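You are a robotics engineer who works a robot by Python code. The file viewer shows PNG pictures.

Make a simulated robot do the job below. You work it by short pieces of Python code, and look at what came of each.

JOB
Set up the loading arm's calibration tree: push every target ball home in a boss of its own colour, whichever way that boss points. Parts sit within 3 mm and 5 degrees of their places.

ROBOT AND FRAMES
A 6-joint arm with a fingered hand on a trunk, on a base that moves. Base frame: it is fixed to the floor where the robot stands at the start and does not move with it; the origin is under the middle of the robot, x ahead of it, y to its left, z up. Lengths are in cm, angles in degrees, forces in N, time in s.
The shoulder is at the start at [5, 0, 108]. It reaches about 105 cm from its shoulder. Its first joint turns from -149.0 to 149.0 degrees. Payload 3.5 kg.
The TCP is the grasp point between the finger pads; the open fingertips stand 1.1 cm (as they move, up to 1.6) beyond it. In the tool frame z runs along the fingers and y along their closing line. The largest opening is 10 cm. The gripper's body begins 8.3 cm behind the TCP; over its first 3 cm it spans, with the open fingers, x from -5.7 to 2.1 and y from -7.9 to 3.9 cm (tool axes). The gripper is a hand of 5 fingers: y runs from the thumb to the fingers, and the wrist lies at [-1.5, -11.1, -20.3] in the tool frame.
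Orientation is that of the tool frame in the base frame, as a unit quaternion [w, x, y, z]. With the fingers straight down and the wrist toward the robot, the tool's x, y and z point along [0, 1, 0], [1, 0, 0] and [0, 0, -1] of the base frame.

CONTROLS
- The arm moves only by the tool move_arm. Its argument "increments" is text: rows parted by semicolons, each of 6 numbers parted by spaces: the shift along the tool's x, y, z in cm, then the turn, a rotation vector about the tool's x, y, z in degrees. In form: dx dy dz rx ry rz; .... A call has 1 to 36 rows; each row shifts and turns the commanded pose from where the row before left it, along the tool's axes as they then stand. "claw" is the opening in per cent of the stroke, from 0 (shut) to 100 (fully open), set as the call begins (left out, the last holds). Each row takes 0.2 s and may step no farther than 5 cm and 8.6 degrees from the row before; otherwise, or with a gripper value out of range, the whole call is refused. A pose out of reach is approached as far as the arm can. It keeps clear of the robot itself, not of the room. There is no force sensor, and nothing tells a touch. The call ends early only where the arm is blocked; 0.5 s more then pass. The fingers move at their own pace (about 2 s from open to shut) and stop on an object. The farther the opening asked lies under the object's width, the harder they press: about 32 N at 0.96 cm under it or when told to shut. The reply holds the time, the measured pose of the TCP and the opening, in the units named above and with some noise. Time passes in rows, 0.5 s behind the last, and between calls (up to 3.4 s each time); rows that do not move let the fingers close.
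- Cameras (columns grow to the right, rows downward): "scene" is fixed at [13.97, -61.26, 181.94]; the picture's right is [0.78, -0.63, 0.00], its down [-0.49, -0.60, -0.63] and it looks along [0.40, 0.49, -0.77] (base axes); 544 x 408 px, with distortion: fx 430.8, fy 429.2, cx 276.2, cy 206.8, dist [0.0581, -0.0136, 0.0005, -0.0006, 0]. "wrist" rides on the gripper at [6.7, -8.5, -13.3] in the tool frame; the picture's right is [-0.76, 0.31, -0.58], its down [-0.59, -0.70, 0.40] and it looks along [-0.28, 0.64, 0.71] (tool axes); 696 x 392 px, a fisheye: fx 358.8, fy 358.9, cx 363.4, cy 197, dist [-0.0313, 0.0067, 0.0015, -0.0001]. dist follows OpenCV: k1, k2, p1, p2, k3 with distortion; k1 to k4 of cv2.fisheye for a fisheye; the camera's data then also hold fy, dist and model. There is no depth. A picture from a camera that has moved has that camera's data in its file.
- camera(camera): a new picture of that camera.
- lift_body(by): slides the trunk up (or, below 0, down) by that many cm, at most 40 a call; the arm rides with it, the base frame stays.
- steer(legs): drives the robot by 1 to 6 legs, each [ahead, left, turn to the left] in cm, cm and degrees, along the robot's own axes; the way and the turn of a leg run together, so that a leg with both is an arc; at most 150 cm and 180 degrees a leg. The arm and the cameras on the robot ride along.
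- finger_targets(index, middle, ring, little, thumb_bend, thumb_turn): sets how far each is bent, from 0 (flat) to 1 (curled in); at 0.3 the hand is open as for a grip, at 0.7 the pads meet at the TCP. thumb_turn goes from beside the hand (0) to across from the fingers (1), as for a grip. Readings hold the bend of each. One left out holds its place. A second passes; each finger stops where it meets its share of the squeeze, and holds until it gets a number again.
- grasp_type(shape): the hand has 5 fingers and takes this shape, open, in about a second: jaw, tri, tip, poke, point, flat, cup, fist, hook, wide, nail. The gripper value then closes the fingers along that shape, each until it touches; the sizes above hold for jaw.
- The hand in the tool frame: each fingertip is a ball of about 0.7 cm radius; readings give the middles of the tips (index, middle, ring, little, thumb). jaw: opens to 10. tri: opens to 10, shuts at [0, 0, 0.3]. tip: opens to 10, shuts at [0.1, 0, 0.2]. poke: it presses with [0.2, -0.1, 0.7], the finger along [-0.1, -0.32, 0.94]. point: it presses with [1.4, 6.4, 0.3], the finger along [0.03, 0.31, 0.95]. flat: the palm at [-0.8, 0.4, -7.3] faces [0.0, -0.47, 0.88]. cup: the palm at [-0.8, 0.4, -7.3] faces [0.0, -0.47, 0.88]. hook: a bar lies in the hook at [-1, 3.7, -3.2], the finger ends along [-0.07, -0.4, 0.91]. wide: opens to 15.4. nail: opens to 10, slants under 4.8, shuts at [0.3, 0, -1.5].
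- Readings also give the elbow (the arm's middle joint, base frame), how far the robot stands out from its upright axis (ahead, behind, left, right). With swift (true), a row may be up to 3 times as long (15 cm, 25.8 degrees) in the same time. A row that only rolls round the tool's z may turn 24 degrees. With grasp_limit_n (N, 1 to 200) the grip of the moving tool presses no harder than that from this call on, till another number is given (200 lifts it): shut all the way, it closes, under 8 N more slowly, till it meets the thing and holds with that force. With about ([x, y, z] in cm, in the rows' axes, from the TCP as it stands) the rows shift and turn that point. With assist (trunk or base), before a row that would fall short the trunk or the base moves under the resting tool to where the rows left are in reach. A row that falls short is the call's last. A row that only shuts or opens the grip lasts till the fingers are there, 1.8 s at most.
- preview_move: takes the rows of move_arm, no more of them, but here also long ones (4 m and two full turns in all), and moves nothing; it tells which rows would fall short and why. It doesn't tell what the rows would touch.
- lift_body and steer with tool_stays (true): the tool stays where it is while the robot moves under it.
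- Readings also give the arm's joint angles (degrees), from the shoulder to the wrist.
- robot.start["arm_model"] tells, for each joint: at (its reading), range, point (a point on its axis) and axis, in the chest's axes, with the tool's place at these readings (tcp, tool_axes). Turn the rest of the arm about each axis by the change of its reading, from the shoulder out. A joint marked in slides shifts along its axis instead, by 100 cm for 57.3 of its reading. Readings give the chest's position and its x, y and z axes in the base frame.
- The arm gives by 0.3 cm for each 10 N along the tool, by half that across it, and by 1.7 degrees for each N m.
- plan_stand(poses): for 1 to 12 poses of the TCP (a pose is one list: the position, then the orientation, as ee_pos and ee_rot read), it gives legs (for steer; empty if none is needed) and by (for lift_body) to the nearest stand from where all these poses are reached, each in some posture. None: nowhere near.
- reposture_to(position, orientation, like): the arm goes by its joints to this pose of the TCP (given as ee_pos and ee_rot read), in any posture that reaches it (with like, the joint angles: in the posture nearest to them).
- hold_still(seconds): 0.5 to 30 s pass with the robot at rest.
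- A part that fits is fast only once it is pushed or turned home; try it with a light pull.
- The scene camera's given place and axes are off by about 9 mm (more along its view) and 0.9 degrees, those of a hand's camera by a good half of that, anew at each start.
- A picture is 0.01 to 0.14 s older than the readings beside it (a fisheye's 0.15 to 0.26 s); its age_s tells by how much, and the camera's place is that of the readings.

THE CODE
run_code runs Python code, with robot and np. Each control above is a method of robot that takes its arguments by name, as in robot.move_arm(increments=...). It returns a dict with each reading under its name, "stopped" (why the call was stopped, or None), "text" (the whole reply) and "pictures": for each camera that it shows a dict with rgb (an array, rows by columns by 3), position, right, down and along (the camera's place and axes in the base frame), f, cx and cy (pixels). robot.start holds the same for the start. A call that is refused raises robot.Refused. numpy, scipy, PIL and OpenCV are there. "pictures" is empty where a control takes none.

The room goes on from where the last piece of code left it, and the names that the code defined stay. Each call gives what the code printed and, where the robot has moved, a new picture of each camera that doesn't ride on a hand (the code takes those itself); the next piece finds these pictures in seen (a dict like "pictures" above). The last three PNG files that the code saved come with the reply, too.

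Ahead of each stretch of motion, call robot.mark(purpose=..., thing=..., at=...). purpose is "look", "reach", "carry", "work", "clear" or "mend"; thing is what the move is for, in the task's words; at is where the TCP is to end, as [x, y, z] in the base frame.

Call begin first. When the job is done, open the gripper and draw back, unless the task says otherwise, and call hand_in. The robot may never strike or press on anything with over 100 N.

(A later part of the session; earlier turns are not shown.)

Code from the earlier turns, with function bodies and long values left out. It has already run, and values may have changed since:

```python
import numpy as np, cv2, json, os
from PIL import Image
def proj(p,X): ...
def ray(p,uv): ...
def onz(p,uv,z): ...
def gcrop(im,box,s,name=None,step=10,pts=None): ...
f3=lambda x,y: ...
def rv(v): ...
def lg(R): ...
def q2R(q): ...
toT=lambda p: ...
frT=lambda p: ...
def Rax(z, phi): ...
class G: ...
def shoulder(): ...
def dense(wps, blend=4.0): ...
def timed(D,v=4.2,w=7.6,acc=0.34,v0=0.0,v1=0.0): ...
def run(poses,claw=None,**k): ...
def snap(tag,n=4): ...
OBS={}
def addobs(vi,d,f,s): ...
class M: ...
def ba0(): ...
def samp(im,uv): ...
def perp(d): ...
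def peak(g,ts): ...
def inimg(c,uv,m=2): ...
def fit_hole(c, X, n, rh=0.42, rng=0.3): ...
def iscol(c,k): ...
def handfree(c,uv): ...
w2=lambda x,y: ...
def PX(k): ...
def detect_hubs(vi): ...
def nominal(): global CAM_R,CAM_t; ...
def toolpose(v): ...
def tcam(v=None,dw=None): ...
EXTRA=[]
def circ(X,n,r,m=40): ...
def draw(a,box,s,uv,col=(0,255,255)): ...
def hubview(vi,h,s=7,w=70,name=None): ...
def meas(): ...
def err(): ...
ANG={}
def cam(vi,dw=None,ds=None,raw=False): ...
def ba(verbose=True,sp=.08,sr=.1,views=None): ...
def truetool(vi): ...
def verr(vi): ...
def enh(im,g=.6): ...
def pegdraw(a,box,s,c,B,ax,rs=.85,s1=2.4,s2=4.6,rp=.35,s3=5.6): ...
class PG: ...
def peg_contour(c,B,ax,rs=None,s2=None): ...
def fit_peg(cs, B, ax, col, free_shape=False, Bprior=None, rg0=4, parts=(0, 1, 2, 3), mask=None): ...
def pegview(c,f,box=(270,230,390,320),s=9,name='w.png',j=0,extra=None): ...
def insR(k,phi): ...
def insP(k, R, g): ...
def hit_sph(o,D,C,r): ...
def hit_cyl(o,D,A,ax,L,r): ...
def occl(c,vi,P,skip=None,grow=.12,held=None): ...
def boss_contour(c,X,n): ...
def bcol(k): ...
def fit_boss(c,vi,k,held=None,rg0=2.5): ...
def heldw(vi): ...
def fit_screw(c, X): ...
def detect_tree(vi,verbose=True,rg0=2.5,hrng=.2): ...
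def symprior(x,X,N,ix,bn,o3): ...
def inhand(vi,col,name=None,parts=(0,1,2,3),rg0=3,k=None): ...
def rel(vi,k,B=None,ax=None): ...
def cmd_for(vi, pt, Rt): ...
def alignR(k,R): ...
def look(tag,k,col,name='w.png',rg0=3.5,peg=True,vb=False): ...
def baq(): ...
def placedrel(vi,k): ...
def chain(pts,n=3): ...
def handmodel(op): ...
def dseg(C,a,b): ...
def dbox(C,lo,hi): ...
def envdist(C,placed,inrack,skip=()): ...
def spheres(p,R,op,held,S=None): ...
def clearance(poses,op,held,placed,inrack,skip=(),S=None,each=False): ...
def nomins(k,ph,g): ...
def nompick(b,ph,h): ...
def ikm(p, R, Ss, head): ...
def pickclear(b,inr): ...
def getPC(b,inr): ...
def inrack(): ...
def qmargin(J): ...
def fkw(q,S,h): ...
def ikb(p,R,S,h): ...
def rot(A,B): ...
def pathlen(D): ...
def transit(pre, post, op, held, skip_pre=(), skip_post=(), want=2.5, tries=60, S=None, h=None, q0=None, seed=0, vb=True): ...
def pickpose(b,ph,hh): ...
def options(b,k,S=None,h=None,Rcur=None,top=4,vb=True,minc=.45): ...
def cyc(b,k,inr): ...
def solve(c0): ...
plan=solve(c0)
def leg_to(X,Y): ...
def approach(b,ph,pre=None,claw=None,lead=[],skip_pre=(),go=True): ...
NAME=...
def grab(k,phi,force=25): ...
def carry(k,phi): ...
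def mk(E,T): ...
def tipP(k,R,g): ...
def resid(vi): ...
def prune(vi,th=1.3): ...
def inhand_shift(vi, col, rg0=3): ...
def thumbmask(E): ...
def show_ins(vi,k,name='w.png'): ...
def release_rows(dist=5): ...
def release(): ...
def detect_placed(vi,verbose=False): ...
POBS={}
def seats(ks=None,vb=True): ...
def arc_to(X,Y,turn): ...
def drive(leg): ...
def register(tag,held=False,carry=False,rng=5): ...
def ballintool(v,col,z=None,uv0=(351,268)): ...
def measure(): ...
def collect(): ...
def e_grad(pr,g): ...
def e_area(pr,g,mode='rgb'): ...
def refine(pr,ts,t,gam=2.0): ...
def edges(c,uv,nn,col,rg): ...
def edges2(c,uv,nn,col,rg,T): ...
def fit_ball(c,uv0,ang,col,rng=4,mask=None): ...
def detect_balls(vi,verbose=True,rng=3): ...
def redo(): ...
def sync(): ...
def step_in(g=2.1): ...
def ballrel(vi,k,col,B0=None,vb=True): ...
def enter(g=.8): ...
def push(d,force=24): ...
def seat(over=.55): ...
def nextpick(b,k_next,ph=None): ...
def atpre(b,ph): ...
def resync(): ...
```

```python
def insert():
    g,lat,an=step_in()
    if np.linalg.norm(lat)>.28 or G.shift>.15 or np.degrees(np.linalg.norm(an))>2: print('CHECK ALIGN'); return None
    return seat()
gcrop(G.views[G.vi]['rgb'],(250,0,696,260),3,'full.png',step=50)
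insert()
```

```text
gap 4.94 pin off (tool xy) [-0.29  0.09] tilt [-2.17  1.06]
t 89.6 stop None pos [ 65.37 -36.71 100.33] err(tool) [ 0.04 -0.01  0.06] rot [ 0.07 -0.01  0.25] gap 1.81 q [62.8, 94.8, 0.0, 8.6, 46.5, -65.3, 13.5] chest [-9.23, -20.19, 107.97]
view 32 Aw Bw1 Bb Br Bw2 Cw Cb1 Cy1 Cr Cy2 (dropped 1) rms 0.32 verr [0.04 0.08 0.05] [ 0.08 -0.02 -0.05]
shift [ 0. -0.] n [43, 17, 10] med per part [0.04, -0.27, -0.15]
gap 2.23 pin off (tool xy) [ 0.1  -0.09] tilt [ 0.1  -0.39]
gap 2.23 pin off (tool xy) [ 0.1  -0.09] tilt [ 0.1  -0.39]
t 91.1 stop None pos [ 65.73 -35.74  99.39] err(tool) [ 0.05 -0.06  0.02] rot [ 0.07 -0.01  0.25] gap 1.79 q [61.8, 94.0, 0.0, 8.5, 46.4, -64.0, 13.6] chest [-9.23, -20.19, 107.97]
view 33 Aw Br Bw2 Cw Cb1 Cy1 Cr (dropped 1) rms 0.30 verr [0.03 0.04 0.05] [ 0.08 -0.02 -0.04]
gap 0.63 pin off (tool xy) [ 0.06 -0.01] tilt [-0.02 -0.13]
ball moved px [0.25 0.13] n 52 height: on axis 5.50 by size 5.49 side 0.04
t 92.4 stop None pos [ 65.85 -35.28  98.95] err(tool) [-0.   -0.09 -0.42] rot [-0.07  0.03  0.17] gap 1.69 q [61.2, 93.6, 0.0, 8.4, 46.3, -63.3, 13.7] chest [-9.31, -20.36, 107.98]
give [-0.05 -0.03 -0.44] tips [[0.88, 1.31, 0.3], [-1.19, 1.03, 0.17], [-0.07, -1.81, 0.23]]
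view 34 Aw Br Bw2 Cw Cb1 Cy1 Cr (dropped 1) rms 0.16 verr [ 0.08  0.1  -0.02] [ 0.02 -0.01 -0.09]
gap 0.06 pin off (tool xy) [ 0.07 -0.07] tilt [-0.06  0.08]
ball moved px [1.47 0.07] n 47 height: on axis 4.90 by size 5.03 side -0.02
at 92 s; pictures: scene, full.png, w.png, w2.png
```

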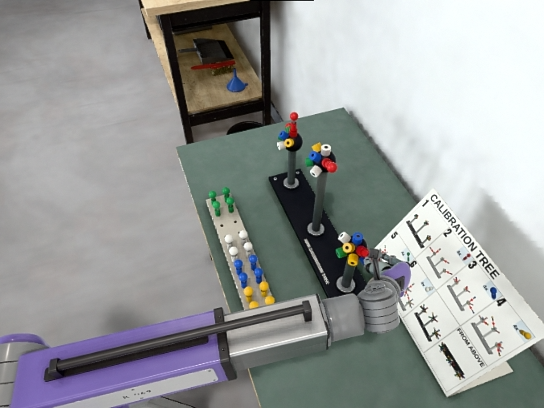

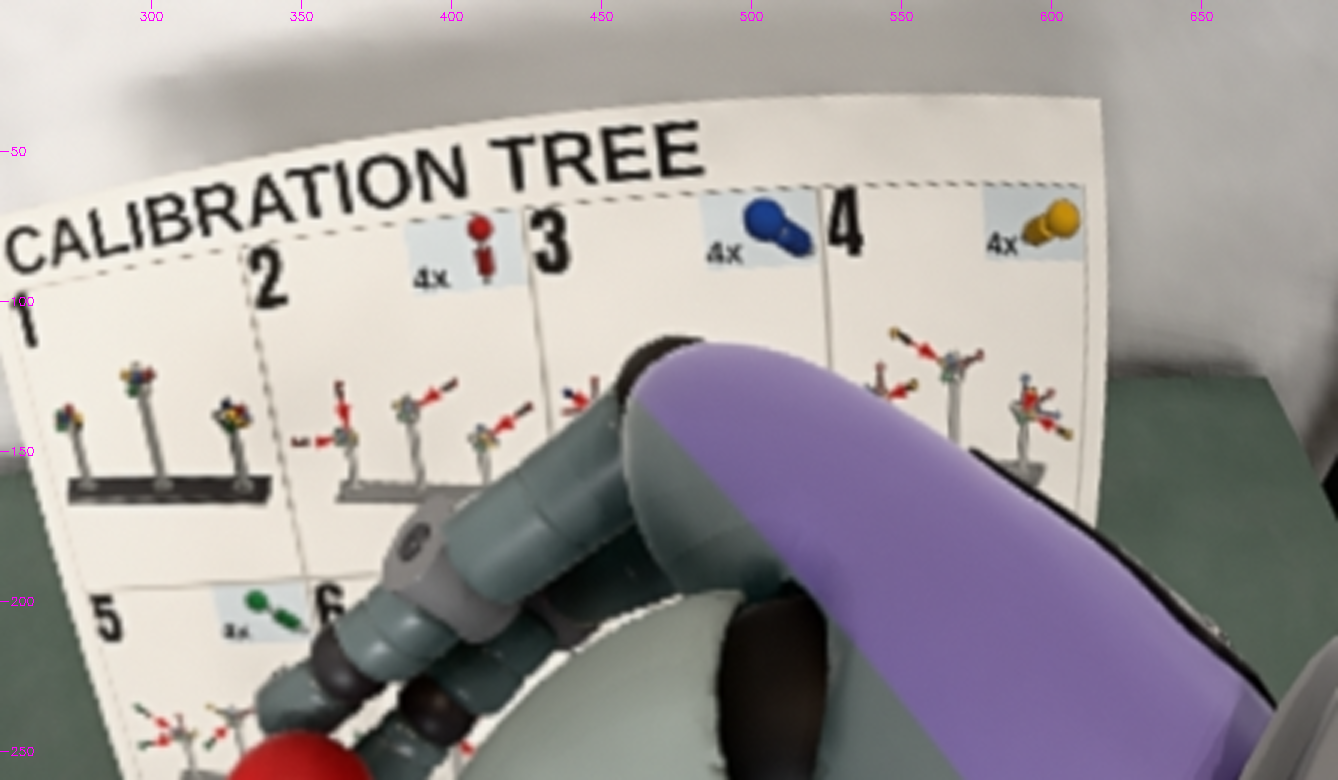

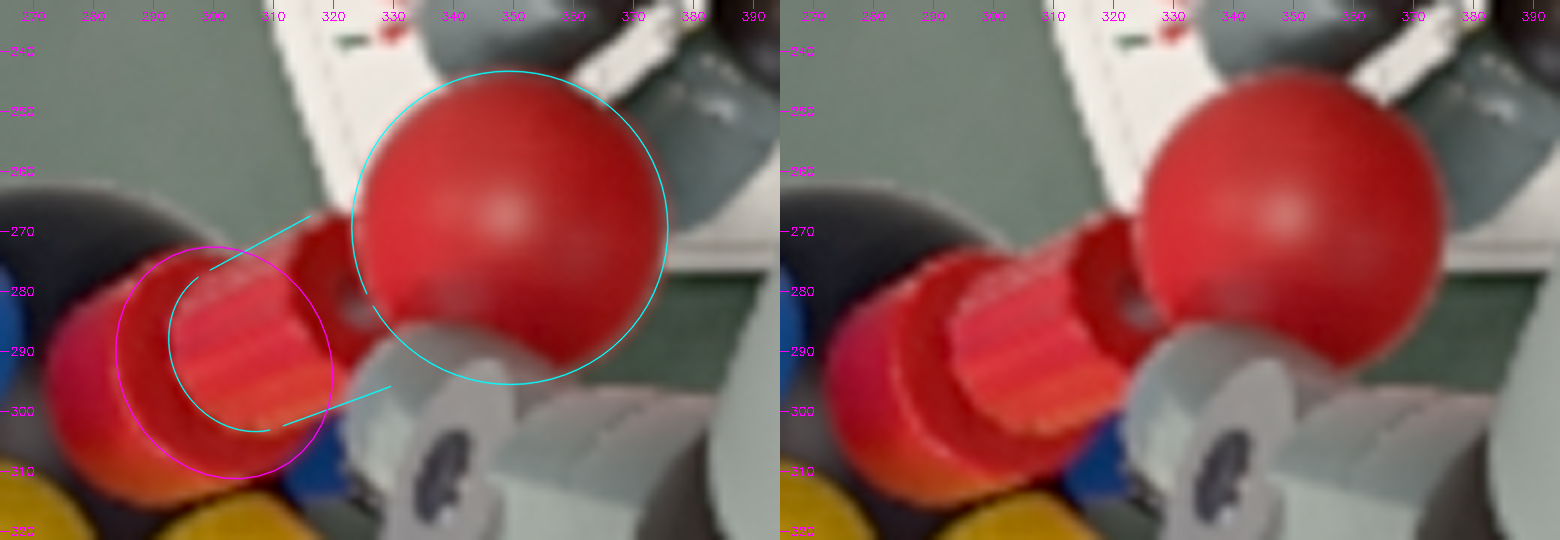

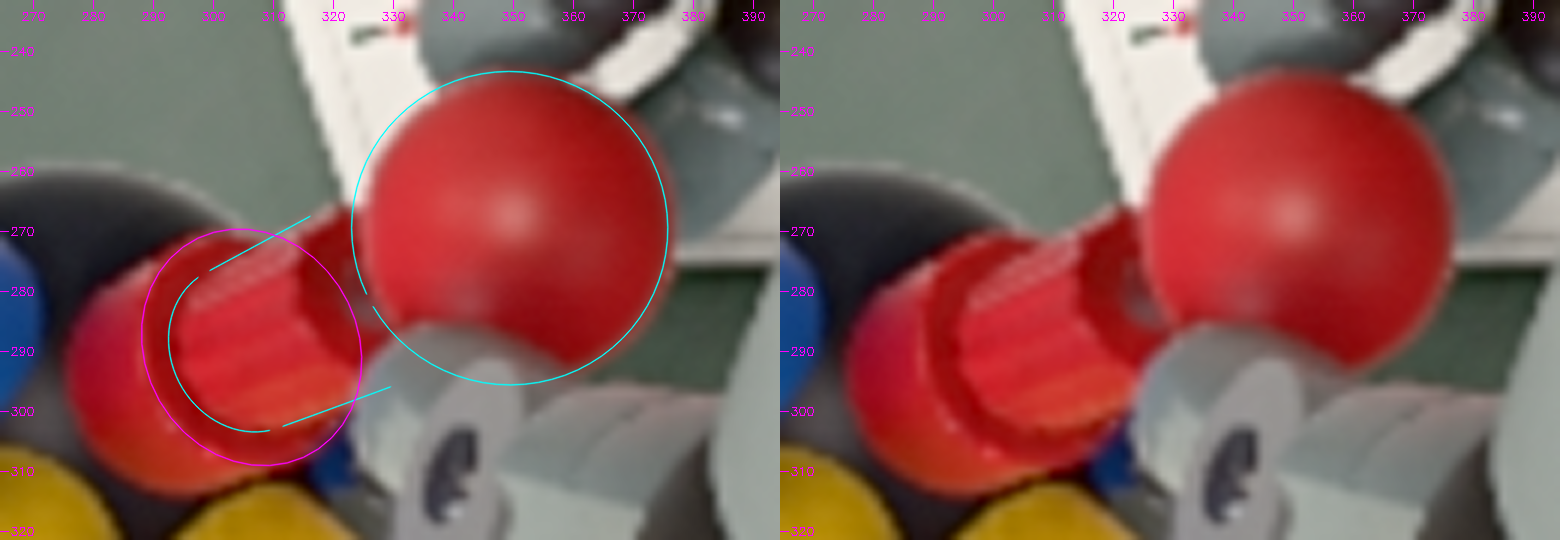

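```python
c=cam(-1); c31=cam(31)
BL=onz(c,f3(1108,765),72.1)[0]; BR=onz(c,f3(1343,1190),72.1)[0]; print(toT(BL),toT(BR))
for zt in(96,98,100): print(zt,toT(onz(c,f3(1301,565),zt)[0]),toT(onz(c31,[616.5,32.5],zt)[0]),proj(c31,onz(c,f3(1301,565),zt)))
gcrop(G.views[31]['rgb'],(0,0,696,392),2,'full.png',step=50)
print(options('b0f','Cb2',Rcur=G.R,top=3)[:0], options('b1f','Cb2',Rcur=G.R,top=3)[:0])
for ph in(10,20,30): print(ph,clearance([nomins('Cb2',ph,g) for g in(-.6,3,8)],True,False,list(M.placed)+['Cr'],inrack(),skip=('Cb2','C','Cr','Cy2','postC'),S=shoulder()[0]))
```

```text
[ 13.2  -14.02  72.1 ] [ 10.6  -56.53  72.1 ]
96 [ 28.4  -13.65  96.  ] [ 29.47 -59.72  96.  ] [[244.63  83.11]]
98 [ 26.83 -14.98  98.  ] [ 26.09 -57.69  98.  ] [[241.92  76.49]]
100 [ 25.25 -16.31 100.  ] [ 22.71 -55.66 100.  ] [[238.89  69.  ]]
b0f Cb2 [(169.05, 40.0, 15.0, 21.0, 0.55, 13.0, 4.22, 269.0), (169.27, 40.0, 20.0, 21.0, 0.55, 12.0, 4.27, 268.0), (169.8, 40.0, 10.0, 21.0, 0.55, 13.0, 4.18, 271.0)]
b1f Cb2 [(174.68, 40.0, 15.0, 9.0, 0.53, 13.0, 4.22, 269.0), (174.9, 40.0, 20.0, 9.0, 0.53, 12.0, 4.27, 268.0), (175.43, 40.0, 10.0, 9.0, 0.53, 13.0, 4.18, 271.0)]
[] []
10 (5.19, 'card', 2, 50)
20 (5.15, 'card', 2, 50)
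30 (5.15, 'card', 2, 50)
at 92 s; pictures: full.png
```

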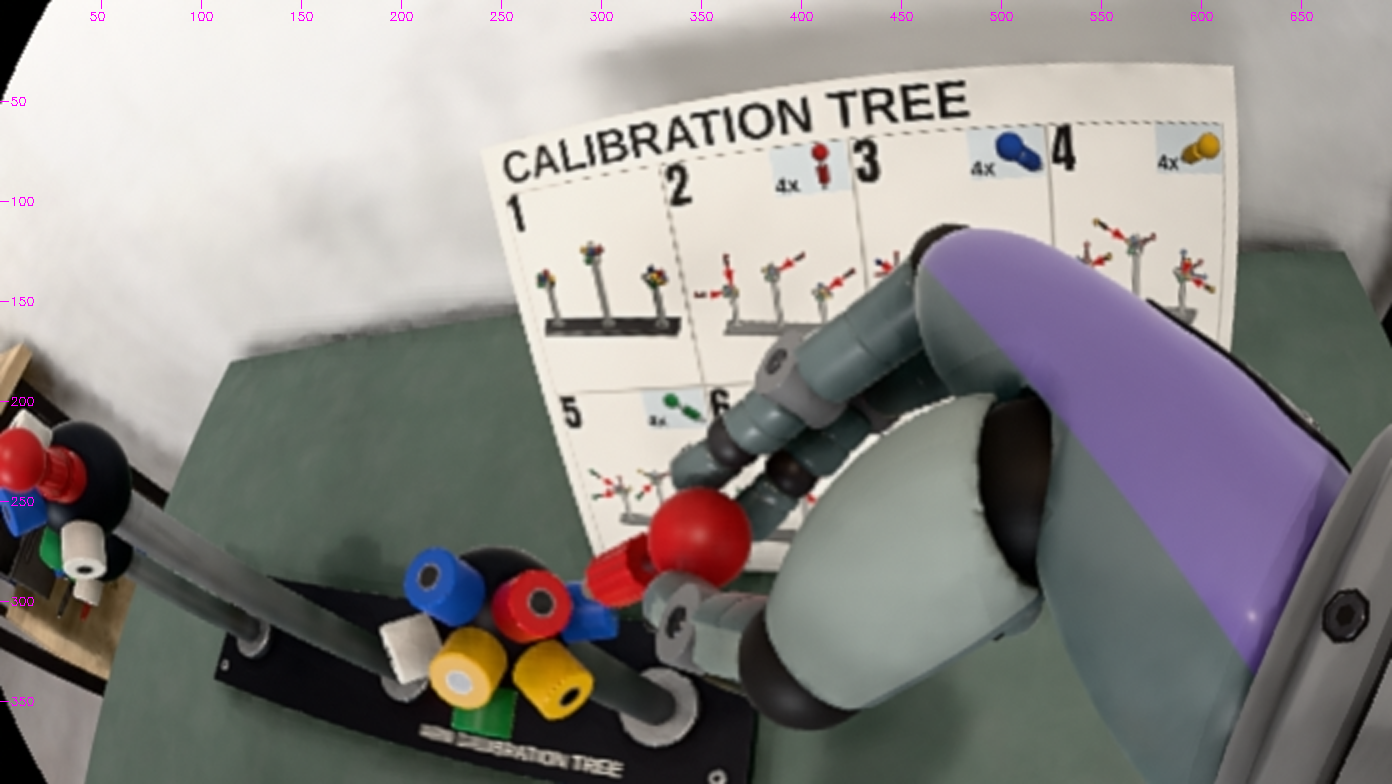

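```python
nextpick('b0f','Cb2')
```

```text
b0f Cb2 [(169.05, 40.0, 15.0, 21.0, 0.55, 13.0, 4.22, 269.0), (169.27, 40.0, 20.0, 21.0, 0.55, 12.0, 4.27, 268.0)]
transit rows 15 pen 0.00 x [-4.3 -0.9  2.8 -0.9 -2.5  1.7  0.  -0.1  0.1  1.   0. ] clear (2.35, 'PCr', 0, 20) of 70 margin 17.6 max dq [9. 5. 9.]
t 95.2 stop None pos [ 65.01 -38.11 101.24] err(tool) [0.03 0.05 0.05] rot [ 0.07 -0.18  0.16] gap 3.88 q [64.0, 95.7, 0.0, 8.8, 46.6, -66.8, 13.4] chest [-9.23, -20.28, 107.97]
view 35 Bw1 Bb Bw2 Cb1 Cy1 Cr Cy2 (dropped 2) rms 0.25 verr [ 0.18  0.13 -0.12] [-0.06 -0.07 -0.01]
ball moved px [-0.92  0.25] n 58 height: on axis 4.89 by size 5.13 side 0.01
t 99.3 stop None pos [51.55 -7.02 83.37] err(tool) [0.02 0.06 0.01] rot [-0.05 -0.25  0.07] gap 3.88 q [12.5, 85.5, 0.0, 3.0, -36.9, -80.3, 84.3] chest [-9.27, -20.17, 108.02]
view 36 w0f w1n w1f b0n b0f b1f s3 (dropped 0) rms 0.09 verr [-0.12  0.16 -0.02] [ 0.08  0.04 -0.02]
ball in tool [ 0.19 -0.15  4.28] tilt [-0.28 -0.08]
at 99 s; pictures: scene, w2.png, w.png
```

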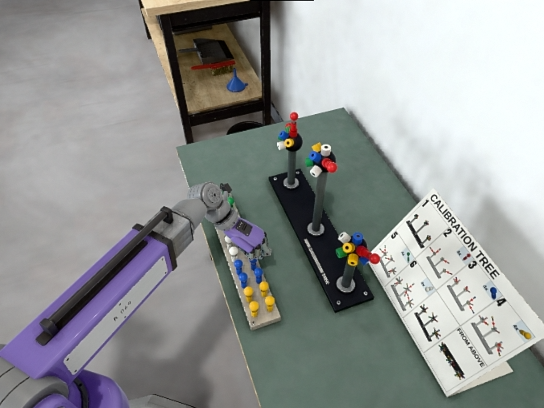

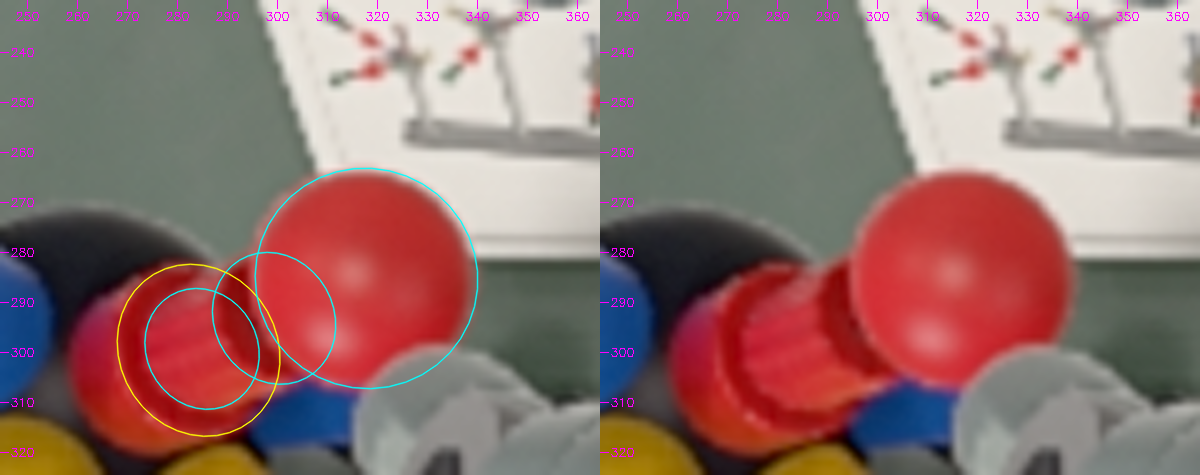

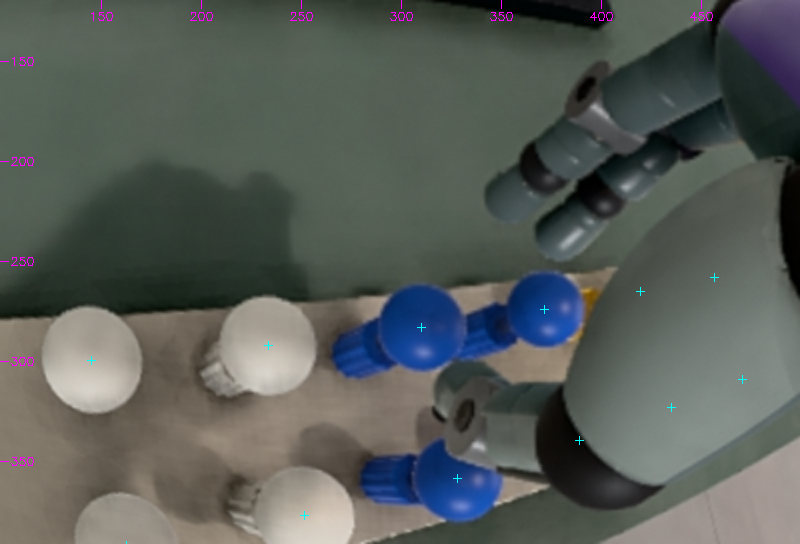

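```python
def placedprior(x,X,N,ix,bn,o3):
    n=dict(zip(bn,N)); return np.concatenate([(X[ix['p'+k]]-X[ix[k]]-n[k]*5.0)/.1 for k in M.placed if 'p'+k in ix]+[np.zeros(1)])
EXTRA[:]=[symprior,placedprior]
def addplaced(vi):
    for key in [x for x in POBS if x[0]==vi]: del POBS[key]
    for k in M.placed: M.X.setdefault('p'+k,PX(k)+M.N[k]*5.0)
    detect_placed(vi)
    for (i,k),(uv,sd) in POBS.items():
        if i==vi: OBS[(vi,'p'+k)]=(uv,max(.25,1.2*sd))
for vi in range(14,len(G.views)): addplaced(vi)
def register(tag,held=False,carry=False,rng=5):
    v=snap(tag,3); vi=len(G.views)-1
    if held: v['held']=(G.B,G.ax)
    M.dv[vi]=M.dv[vi-1].copy() if carry else np.zeros(6)
    detect_balls(vi,False,rng=rng); detect_tree(vi,False,rg0=3.5,hrng=.3); addplaced(vi); baq()
    for key in [x for x in OBS if x[0]==vi]: del OBS[key]
    for key in [x for x in ANG if x[0]==vi]: del ANG[key]
    detect_balls(vi,False); detect_tree(vi,False); addplaced(vi); baq(); e0=resid(vi); prune(vi,1.2); e=resid(vi)
    if len(e)<len(e0): baq(); e=resid(vi)
    print('view',vi,' '.join(e),'dropped',{j:x for j,x in e0.items() if j not in e},'rms %.2f'%np.sqrt((np.array(list(e.values()))**2).mean()) if e else 'NONE','verr',*verr(vi)); return vi
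ba()
grab('Cb2',G.next[2],force=16); print(ballintool(G.atv,'b'))
```

```text
chi 0.48 n 1087 dw [ 0.1  -0.01  0.08 -0.23  0.71 -0.26] [0.03 0.03 0.05 0.03 0.03 0.04] rb 4.813 +- 0.009 RB 1.246 eb -0.09
large 1 [(29, 'Br', [-1.2, 0.4])]
A [82.26 11.93 93.04] [ 1.67 20.41 93.04] [0.03 0.04 0.03]
B [ 75.29  -7.85 104.  ] [  1.33  -0.56 104.  ] [0.04 0.04 0.03]
C [ 68.34 -27.65  92.98] [  1.02 -21.53  92.98] [0.04 0.04 0.04]
Ab 41.5 -20.4 (0.2) | Ag1 37.7 -90.9 (0.2) | Ag2 -0.4 -55.9 (0.2) | Ar1 89.6 -61.8 (0.2) | Ar2 -12.5 -105.9 (0.3) | Aw -5.4 -1.0 (0.3) | Ay 35.0 43.7 (0.2) | Bb 41.8 -1.2 (0.2) | Bg -15.2 -30.4 (0.3) | Br 34.9 74.2 (0.3) | Bw1 89.8 -147.9 (0.3) | Bw2 -15.0 29.0 (0.4) | By 35.2 -75.7 (0.4) | Cb1 89.8 -96.3 (0.3) | Cb2 -12.5 104.2 (1.1) | Cg -5.2 -0.3 (0.5) | Cr 37.5 89.4 (0.3) | Cw 35.4 -45.7 (0.3) | Cy1 42.0 19.2 (0.3) | Cy2 -1.0 53.9 (0.5)
t 100.5 stop None pos [51.62 -6.99 79.43] err(tool) [ 0.05  0.03 -0.04] rot [-0.05 -0.25  0.07] gap 3.88 q [12.5, 81.3, 0.0, 3.3, -37.4, -77.0, 86.9] chest [-9.27, -20.17, 108.02]
t 102.0 stop None pos [51.6  -6.99 79.43] err(tool) [ 0.04  0.02 -0.04] rot [-0.05 -0.25  0.07] gap 2.1 q [12.5, 81.3, 0.0, 3.3, -37.4, -77.0, 86.9] chest [-9.27, -20.16, 108.02]
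tips [[0.89, 1.57, 0.45], [-0.83, 1.48, 0.3], [0.01, -1.72, 0.19]]
transit rows 22 pen 0.00 x [-4.2  0.8  0.9 -0.4 -0.8  0.8  0.  -0.   0.   1.   0. ] clear (-0.81, 'rack', 0, 71) of 112 margin 10.7 max dq [8. 3. 7.]
t 107.6 stop None pos [ 67.48 -42.14  89.77] err(tool) [0.25 0.01 0.11] rot [ 0.19 -0.07  0.26] gap 1.86 q [69.9, 76.1, 0.0, 16.8, 83.5, -88.7, 17.2] chest [-9.24, -20.3, 107.95]
view 37 Bb Br Cy1 Cr Cg Cy2 Cb2 pBr pCr dropped {} rms 0.34 verr [-0.03 -0.06 -0.04] [0.02 0.01 0.05]
inhand B [ 0.16 -0.07  0.27] tilt [-2.24 -1.51] [46, 16, 8, 35] mad 0.12 tips [[0.83, 1.48, 0.44], [-0.86, 1.38, 0.29], [0.01, -1.72, 0.19]]
gap 4.99 pin off (tool xy) [-0.21  0.05] tilt [-2.19 -1.69]
(array([349.56, 269.74]), array([ 0.12, -0.29,  0.33]), array([ 0.12, -0.29,  0.33]), 56)
at 108 s; pictures: scene, w.png, w2.png
```

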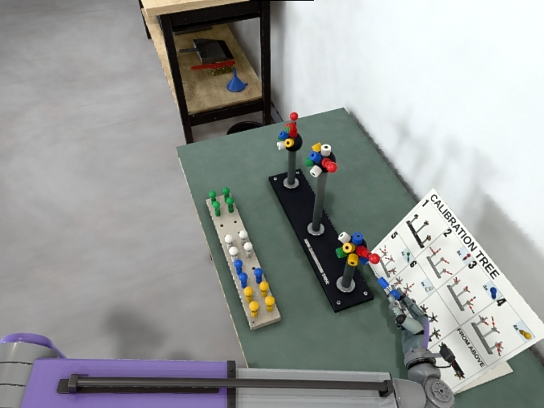

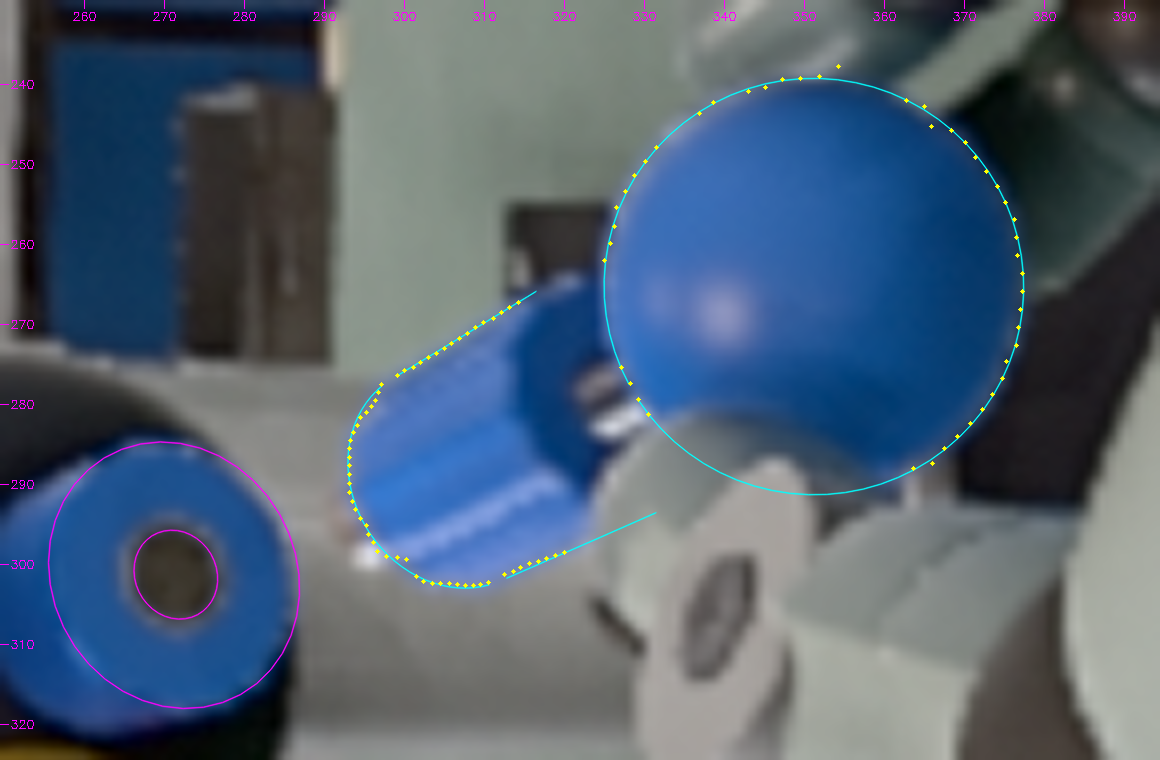

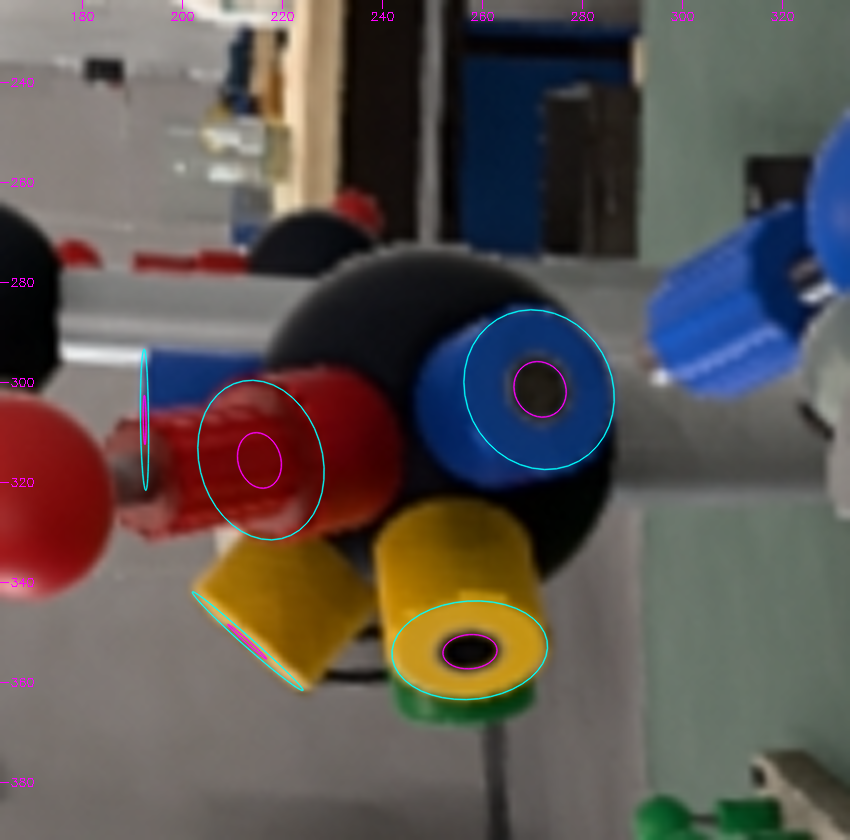

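```python
insert()
```

```text
gap 4.99 pin off (tool xy) [-0.21  0.05] tilt [-2.19 -1.69]
t 108.7 stop None pos [ 67.44 -39.41  90.29] err(tool) [ 0.09  0.07 -0.01] rot [ 0.17  0.2  -0.03] gap 1.77 q [68.2, 75.8, 0.0, 15.3, 85.4, -84.8, 18.2] chest [-9.24, -20.29, 107.95]
view 38 Bb Br Cy1 Cr Cg Cy2 Cb2 pBr pCr dropped {} rms 0.41 verr [-0.06 -0.11 -0.08] [-0.02  0.01 -0.02]
shift [-0.03 -0.03] n [45, 12, 8] med per part [0.1, -0.25, 0.14]
gap 2.26 pin off (tool xy) [-0.05 -0.06] tilt [ 0.5  -0.41]
gap 2.26 pin off (tool xy) [-0.05 -0.06] tilt [ 0.5  -0.41]
t 110.2 stop None pos [ 67.49 -37.9   90.64] err(tool) [ 0.03 -0.07  0.08] rot [ 0.17  0.2  -0.03] gap 1.77 q [67.2, 75.9, 0.0, 14.9, 85.6, -83.8, 18.4] chest [-9.24, -20.29, 107.95]
view 39 Bb Br Cy1 Cr Cg Cy2 Cb2 pBr pCr dropped {} rms 0.34 verr [-0.04  0.08 -0.02] [ 0.   -0.02  0.03]
gap 0.61 pin off (tool xy) [-0.04  0.03] tilt [ 0.51 -0.55]
ball moved px [-0.05 -0.43] n 48 height: on axis 5.68 by size 5.52 side -0.01
t 111.3 stop None pos [ 67.51 -37.45  90.78] err(tool) [ 0.09 -0.09 -0.5 ] rot [0.01 0.13 0.09] gap 1.57 q [66.8, 76.0, 0.0, 14.7, 85.7, -83.3, 18.5] chest [-9.17, -20.39, 108.04]
give [ 0.06 -0.02 -0.59] tips [[0.77, 1.53, 0.38], [-1.03, 1.4, 0.24], [0.01, -1.72, 0.19]]
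view 40 Bb Br Cy1 Cr Cg Cy2 Cb2 pBr pCr dropped {} rms 0.36 verr [0.01 0.13 0.01] [-0.   -0.04  0.08]
gap 0.10 pin off (tool xy) [ 0.08 -0.07] tilt [ 0.65 -0.18]
ball moved px [1.38 0.07] n 47 height: on axis 5.03 by size 5.03 side -0.05
at 111 s; pictures: scene, w.png, w2.png
```

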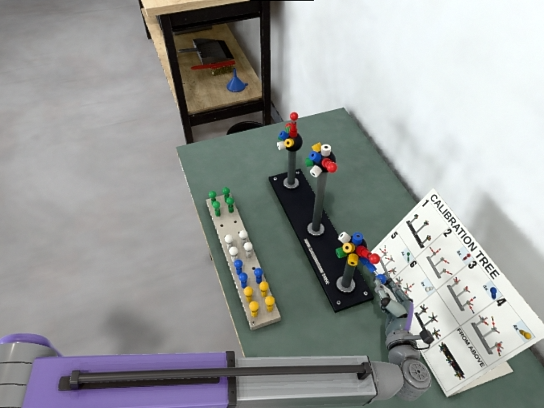

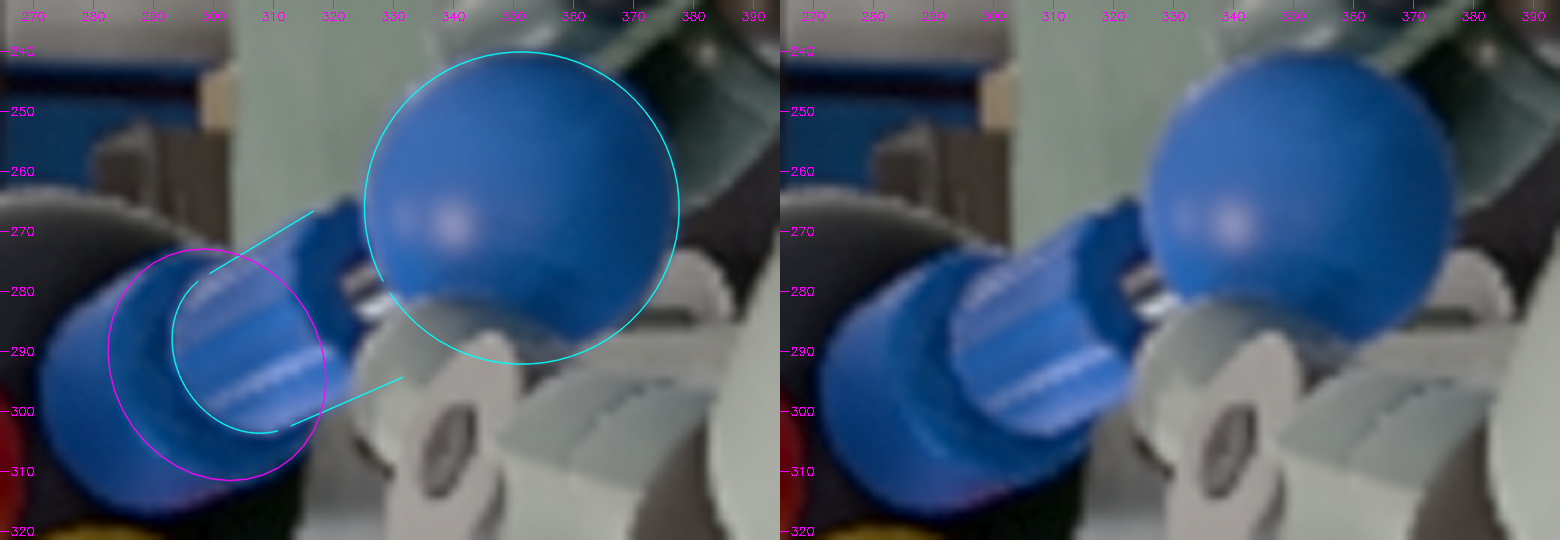

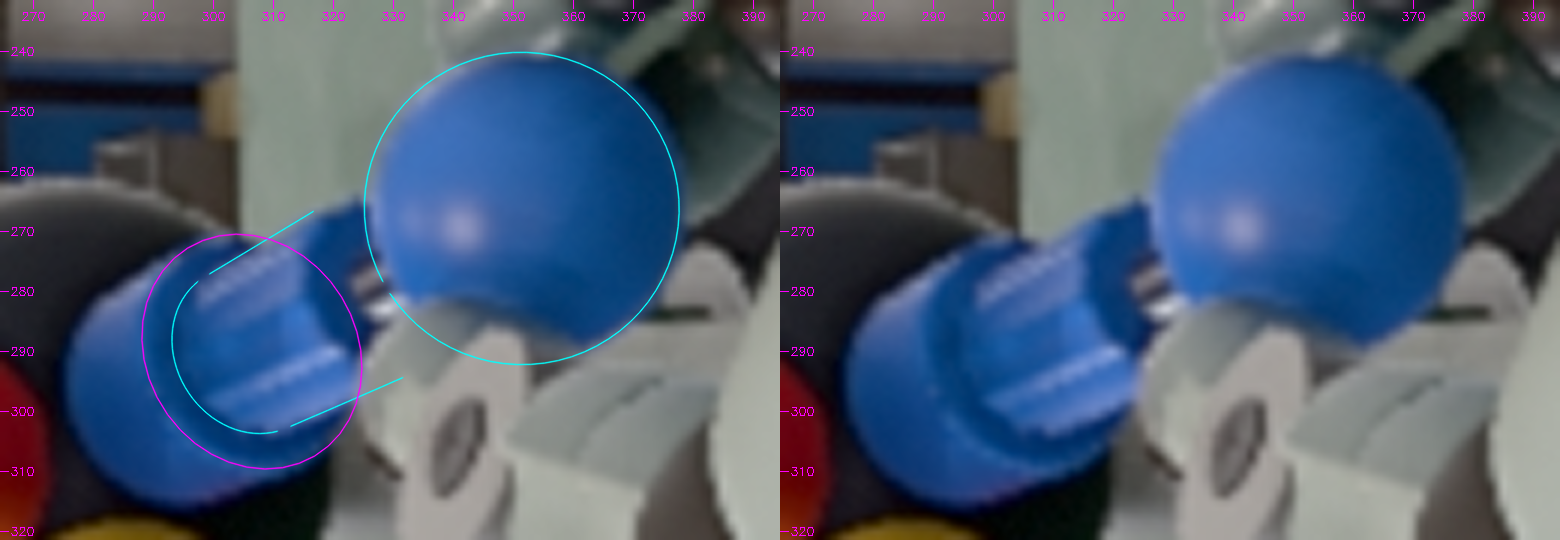

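```python
def simplan(seq,S,h,vb=True):
    g0,p0=dict(M.gone),dict(M.placed); M.placed.setdefault(G.k,999); Rc=Rax([0,0,-1],30); tot=0; out=[]
    try:
        for b,k in seq:
            o=options(b,k,S,h,Rcur=Rc,vb=False)
            if not o: out.append('%s>%s NONE'%(b,k)); tot+=500
            else: out.append('%s>%s %d/%d m%d/%d c%.1f/%.1f t%d'%(b,k,o[0][1],o[0][2],o[0][3],o[0][5],o[0][4],o[0][6],o[0][7])); tot+=o[0][0]; Rc=nomins(k,o[0][2],0)[1]
            M.gone[b]=999; M.placed[k]=999
    finally: M.gone,M.placed=g0,p0
    if vb: print(round(tot),'; '.join(out))
    return tot
seq=[(x[0],x[1]) for x in plan[4:]]
for X,Y in[(-80,12.5),(-80,8),(-78,12),(-81,16),(-82,14)]:
    print(X,Y); simplan(seq,frT([X,Y,108]),0.)
```

```text
-80 12.5
1557 b0n>Ab -25/-55 m15/17 c1.2/4.2 t168; b1f>Bb -45/-45 m33/32 c0.8/4.1 t146; b1n>Cb1 5/10 m6/4 c1.6/4.1 t91; y0f>Ay 40/50 m24/17 c0.6/3.6 t142; y0n>By 30/30 m8/38 c1.0/4.5 t168; y1f>Cy2 50/55 m34/16 c1.1/3.7 t238; y1n>Cy1 60/60 m20/19 c3.7/3.8 t186; g0n>Cg -55/-155 m6/38 c0.5/3.3 t381; g1n>Bg -120/-170 m5/17 c1.6/4.7 t326; g0f>Ag1 -40/-15 m14/3 c1.2/3.8 t265; g1f>Ag2 -35/-35 m12/35 c3.7/3.6 t236; w1f>Cw -40/-40 m33/24 c0.7/3.8 t200; w1n>Bw2 -35/-40 m13/19 c0.9/3.4 t265; w0n>Aw -60/60 m25/8 c0.9/3.5 t388; w0f>Bw1 55/50 m12/3 c3.7/4.2 t124
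-80 8
1944 b0n>Ab -35/-55 m13/20 c0.9/4.2 t169; b1f>Bb -45/-45 m35/26 c0.8/4.1 t146; b1n>Cb1 -10/-5 m5/5 c1.7/4.0 t82; y0f>Ay -40/-45 m36/41 c0.9/2.8 t145; y0n>By -45/-45 m31/29 c1.0/4.3 t165; y1f>Cy2 -40/15 m33/17 c0.9/3.5 t260; y1n>Cy1 10/10 m14/26 c3.7/3.2 t186; g0n>Cg -55/-155 m6/27 c0.5/3.3 t336; g1n>Bg -125/-165 m5/19 c1.3/4.4 t319; g0f>Ag1 NONE; g1f>Ag2 -105/-105 m15/34 c2.6/3.8 t297; w1f>Cw -40/-40 m26/22 c0.7/3.8 t216; w1n>Bw2 -35/-45 m6/20 c0.9/3.7 t265; w0n>Aw -110/155 m5/4 c1.8/3.3 t370; w0f>Bw1 55/50 m12/4 c3.7/4.2 t158
-78 12
1699 b0n>Ab -35/-70 m14/18 c0.9/4.1 t183; b1f>Bb -45/-45 m32/24 c0.8/4.1 t151; b1n>Cb1 -15/-5 m9/5 c1.8/4.0 t90; y0f>Ay -40/-45 m33/38 c0.9/2.8 t145; y0n>By -45/-45 m29/29 c1.0/4.3 t165; y1f>Cy2 -40/20 m31/14 c0.9/3.6 t264; y1n>Cy1 20/20 m13/24 c3.7/3.4 t186; g0n>Cg -130/100 m3/10 c0.8/4.0 t446; g1n>Bg 80/175 m12/19 c2.1/4.7 t396; g0f>Ag1 -45/-25 m9/7 c1.0/3.8 t267; g1f>Ag2 -50/-50 m13/36 c3.7/3.7 t238; w1f>Cw -40/-40 m25/24 c0.7/3.8 t200; w1n>Bw2 -35/-40 m5/19 c0.9/3.4 t265; w0n>Aw -60/60 m17/8 c0.9/3.5 t388; w0f>Bw1 60/55 m7/9 c3.7/4.2 t124
-81 16
2381 b0n>Ab 40/35 m3/22 c0.5/3.1 t107; b1f>Bb 40/55 m26/18 c0.5/4.2 t150; b1n>Cb1 NONE; y0f>Ay 40/45 m34/18 c0.6/3.7 t161; y0n>By 30/30 m19/38 c1.0/4.5 t166; y1f>Cy2 NONE; y1n>Cy1 30/30 m29/20 c3.7/3.6 t151; g0n>Cg -55/-160 m11/43 c0.5/3.3 t358; g1n>Bg -120/-170 m3/19 c1.6/4.7 t328; g0f>Ag1 -35/-20 m16/4 c1.5/3.8 t262; g1f>Ag2 -25/-25 m12/35 c3.7/3.6 t233; w1f>Cw -40/-40 m39/25 c0.7/3.8 t200; w1n>Bw2 -35/-40 m23/20 c0.9/3.4 t265; w0n>Aw -60/60 m28/10 c0.9/3.5 t388; w0f>Bw1 45/35 m13/3 c3.7/3.7 t126
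-82 14
2935 b0n>Ab 30/15 m3/19 c1.0/3.2 t102; b1f>Bb -40/-40 m36/33 c0.8/4.1 t169; b1n>Cb1 NONE; y0f>Ay -45/-50 m31/46 c0.9/2.9 t159; y0n>By -45/-45 m29/30 c1.0/4.3 t165; y1f>Cy2 -40/35 m32/3 c0.9/3.6 t279; y1n>Cy1 30/30 m28/18 c3.7/3.6 t186; g0n>Cg -55/-155 m15/40 c0.5/3.3 t357; g1n>Bg -120/-160 m4/19 c1.6/4.2 t321; g0f>Ag1 NONE; g1f>Ag2 -105/-105 m12/38 c2.6/3.8 t295; w1f>Cw -40/-40 m40/24 c0.7/3.8 t216; w1n>Bw2 -35/-40 m23/19 c0.9/3.4 t265; w0n>Aw -60/60 m29/9 c0.9/3.5 t388; w0f>Bw1 NONE
at 111 s; pictures: none, as the robot has not moved
```

```python
for b in('b0n','b1f','b1n'):
    g0=dict(M.placed); M.placed['Cb2']=999; options(b,'Cb1',top=1); options(b,'Bb',top=1); M.placed=g0
seq2=[('b0n','Cb1'),('b1f','Bb'),('b1n','Ab')]+seq[3:]
for X,Y,Z in[(-79,14,108),(-79,12,115),(-78,12,120),(-80,14,118),(-79,14,100)]:
    print(X,Y,Z); simplan(seq2,frT([X,Y,Z]),0.)
```

```text
b0n Cb1 [(25.34, 35.0, 50.0, 3.0, 0.78, 23.0, 2.67, 135.0)]
b0n Bb [(89.2, 35.0, 35.0, 3.0, 0.78, 35.0, 4.01, 201.0)]
b1f Cb1 [(28.51, 40.0, 50.0, 8.0, 0.52, 23.0, 2.67, 130.0)]
b1f Bb [(97.86, 40.0, 40.0, 8.0, 0.52, 35.0, 4.05, 202.0)]
b1n Cb1 [(160.69, -140.0, -105.0, 7.0, 0.54, 5.0, 3.85, 237.0)]
b1n Bb [(160.59, -140.0, -140.0, 7.0, 0.54, 23.0, 4.28, 263.0)]
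-79 14 108
1648 b0n>Cb1 -10/10 m4/4 c1.6/4.1 t83; b1f>Bb -40/-40 m35/27 c0.8/4.1 t147; b1n>Ab -45/-65 m30/18 c1.0/4.1 t153; y0f>Ay -45/-50 m30/46 c0.9/2.9 t163; y0n>By -45/-45 m28/29 c1.0/4.3 t165; y1f>Cy2 -40/20 m31/5 c0.9/3.6 t264; y1n>Cy1 20/20 m21/24 c3.7/3.4 t186; g0n>Cg -125/165 m4/20 c0.8/4.0 t464; g1n>Bg -120/-180 m4/18 c1.6/4.8 t348; g0f>Ag1 -45/-25 m13/7 c1.0/3.8 t265; g1f>Ag2 -40/-40 m11/34 c3.7/3.6 t235; w1f>Cw -40/-40 m32/25 c0.7/3.8 t199; w1n>Bw2 -35/-40 m12/19 c0.9/3.4 t265; w0n>Aw -60/60 m24/9 c0.9/3.5 t388; w0f>Bw1 60/55 m11/4 c3.7/4.2 t123
-79 12 115
1460 b0n>Cb1 -15/-10 m6/6 c1.4/4.0 t69; b1f>Bb -40/-40 m38/18 c0.8/4.1 t127; b1n>Ab -45/-70 m36/18 c1.0/4.1 t157; y0f>Ay -45/-50 m36/39 c0.9/2.9 t165; y0n>By -45/-45 m34/34 c1.0/4.3 t165; y1f>Cy2 -40/25 m36/6 c0.9/3.6 t269; y1n>Cy1 25/25 m17/19 c3.7/3.5 t186; g0n>Cg -55/-155 m4/37 c0.5/3.3 t348; g1n>Bg -130/-170 m7/18 c1.1/4.7 t318; g0f>Ag1 -45/-30 m15/5 c1.0/3.8 t256; g1f>Ag2 -40/-40 m13/34 c3.7/3.6 t234; w1f>Cw -40/-40 m30/18 c0.7/3.8 t199; w1n>Bw2 -35/-35 m11/16 c0.9/3.1 t265; w0n>Aw -60/60 m22/13 c0.9/3.5 t388; w0f>Bw1 55/50 m10/18 c3.7/4.2 t127
-78 12 120
1529 b0n>Cb1 -10/-5 m3/15 c1.6/4.0 t68; b1f>Bb -40/-50 m33/18 c0.8/4.2 t133; b1n>Ab -45/-75 m32/16 c1.0/4.1 t162; y0f>Ay -45/-50 m34/35 c0.9/2.9 t167; y0n>By -45/-45 m33/38 c1.0/4.3 t165; y1f>Cy2 50/60 m27/11 c1.1/3.7 t287; y1n>Cy1 75/80 m24/21 c3.7/3.8 t187; g0n>Cg -55/-155 m4/32 c0.5/3.3 t396; g1n>Bg -130/-170 m11/19 c1.1/4.7 t318; g0f>Ag1 -45/-30 m15/10 c1.0/3.8 t256; g1f>Ag2 -40/-45 m13/31 c3.7/3.7 t234; w1f>Cw -40/-45 m30/18 c0.7/3.7 t200; w1n>Bw2 -35/-35 m11/15 c0.9/3.1 t265; w0n>Aw -115/160 m11/4 c1.8/3.3 t365; w0f>Bw1 70/65 m19/20 c3.7/4.1 t157
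-80 14 118
1727 b0n>Cb1 10/20 m3/12 c1.5/4.3 t48; b1f>Bb -40/-40 m35/23 c0.8/4.1 t157; b1n>Ab -45/-65 m35/18 c1.0/4.1 t153; y0f>Ay -45/-50 m36/37 c0.9/2.9 t163; y0n>By -45/-45 m35/37 c1.0/4.3 t165; y1f>Cy2 NONE; y1n>Cy1 -45/-45 m34/18 c3.7/3.1 t151; g0n>Cg -55/-155 m11/35 c0.5/3.3 t308; g1n>Bg -130/-160 m8/17 c1.1/4.2 t314; g0f>Ag1 -40/-25 m18/7 c1.2/3.8 t253; g1f>Ag2 -30/-40 m14/32 c3.7/3.6 t234; w1f>Cw -40/-45 m34/21 c0.7/3.7 t200; w1n>Bw2 -35/-35 m20/16 c0.9/3.1 t265; w0n>Aw -110/165 m10/4 c1.8/3.3 t363; w0f>Bw1 55/50 m17/17 c3.7/4.2 t166
-79 14 100
2845 b0n>Cb1 NONE; b1f>Bb 40/50 m16/19 c0.5/4.2 t108; b1n>Ab -5/-10 m11/6 c1.6/3.2 t169; y0f>Ay -40/-45 m27/43 c0.9/2.8 t167; y0n>By -45/-45 m22/23 c1.0/4.3 t165; y1f>Cy2 -40/20 m25/12 c0.9/3.6 t264; y1n>Cy1 20/20 m21/27 c3.7/3.4 t186; g0n>Cg NONE; g1n>Bg 70/-180 m6/17 c1.6/4.8 t357; g0f>Ag1 -45/-15 m13/3 c1.0/3.8 t273; g1f>Ag2 -40/-40 m11/33 c3.7/3.6 t238; w1f>Cw -40/-40 m32/31 c0.7/3.8 t199; w1n>Bw2 -35/-40 m12/19 c0.9/3.4 t265; w0n>Aw -60/65 m22/4 c0.9/4.4 t394; w0f>Bw1 NONE
at 111 s; pictures: none, as the robot has not moved
```

```python
nextpick('b1f','Cb1')
```

```text
b1f Cb1 [(28.51, 40.0, 50.0, 8.0, 0.52, 23.0, 2.67, 130.0), (32.0, 40.0, 55.0, 8.0, 0.52, 20.0, 2.92, 135.0)]
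transit rows 20 pen 0.00 x [-6.3  0.  -2.2 -1.  -2.  -0.5 -0.1 -0.  -0.   1.   0. ] clear (2.32, 'PCb2', 0, 20) of 101 margin 9.0 max dq [8. 2. 5.]
t 114.1 stop None pos [ 67.25 -41.08  90.03] err(tool) [ 0.1  -0.09 -0.02] rot [0.28 0.   0.06] gap 3.92 q [69.3, 75.8, 0.0, 15.9, 85.1, -85.9, 18.1] chest [-9.17, -20.31, 107.89]
view 41 Bb Br Cy1 Cr Cy2 Cb2 pBr pCr pCb2 dropped {} rms 0.36 verr [-0.1   0.12  0.06] [0.04 0.02 0.03]
ball moved px [ 0.07 -0.18] n 40 height: on axis 5.02 by size 5.16 side 0.01
t 119.0 stop None pos [ 49.95 -11.33  83.37] err(tool) [ 0.01 -0.03 -0.02] rot [ 0.09 -0.33  0.07] gap 3.92 q [16.4, 85.3, 0.0, 1.4, -36.5, -77.9, 81.1] chest [-9.25, -20.16, 107.97]
view 42 w0f w1f b0n b1n b1f y0f s3 dropped {} rms 0.08 verr [-0.12  0.06 -0.04] [ 0.02  0.03 -0.04]
ball in tool [ 0.14 -0.04  4.36] tilt [-0.35 -0.26]
at 119 s; pictures: scene, w2.png, w.png
```

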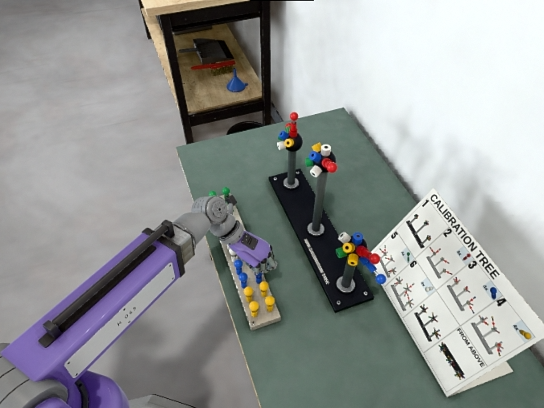

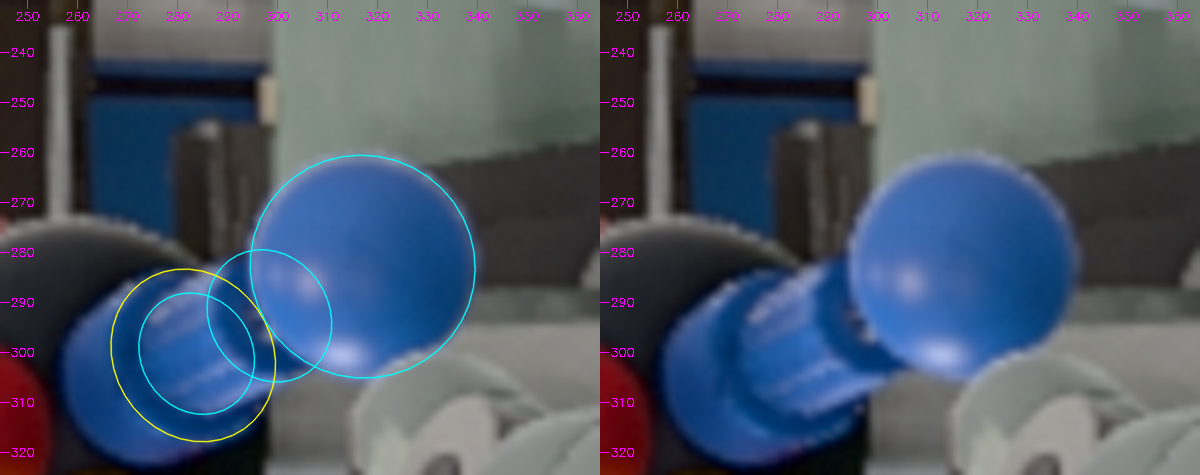

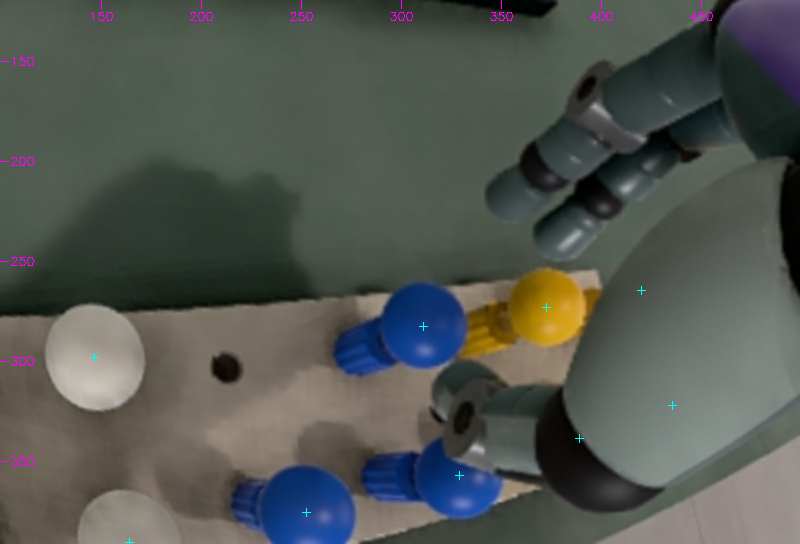

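```python
S,h=shoulder()
for ph in range(-20,81,10): print(ph,clearance([nomins('Cb1',ph,g) for g in(-.8,2,5,8)],True,False,list(M.placed),inrack(),skip=('Cb1',),S=S),qmargin([ikb(*nomins('Cb1',ph,g),S,h) for g in(-.8,8)]).min().round())
```

```text
-20 (3.95, 'Cy1', 0, 20) 28.0
-10 (3.96, 'Cy1', 0, 20) 28.0
0 (4.03, 'Cy1', 0, 20) 28.0
10 (4.13, 'Cy1', 0, 20) 28.0
20 (4.27, 'Cy1', 0, 20) 28.0
30 (3.21, 'PBr', 0, 67) 28.0
40 (2.62, 'PBr', 0, 67) 27.0
50 (2.65, 'PBr', 0, 67) 22.0
60 (3.28, 'PBr', 0, 67) 17.0
70 (3.76, 'PCr', 0, 10) 11.0
80 (3.79, 'PCr', 0, 10) 5.0
at 119 s; pictures: none, as the robot has not moved
```

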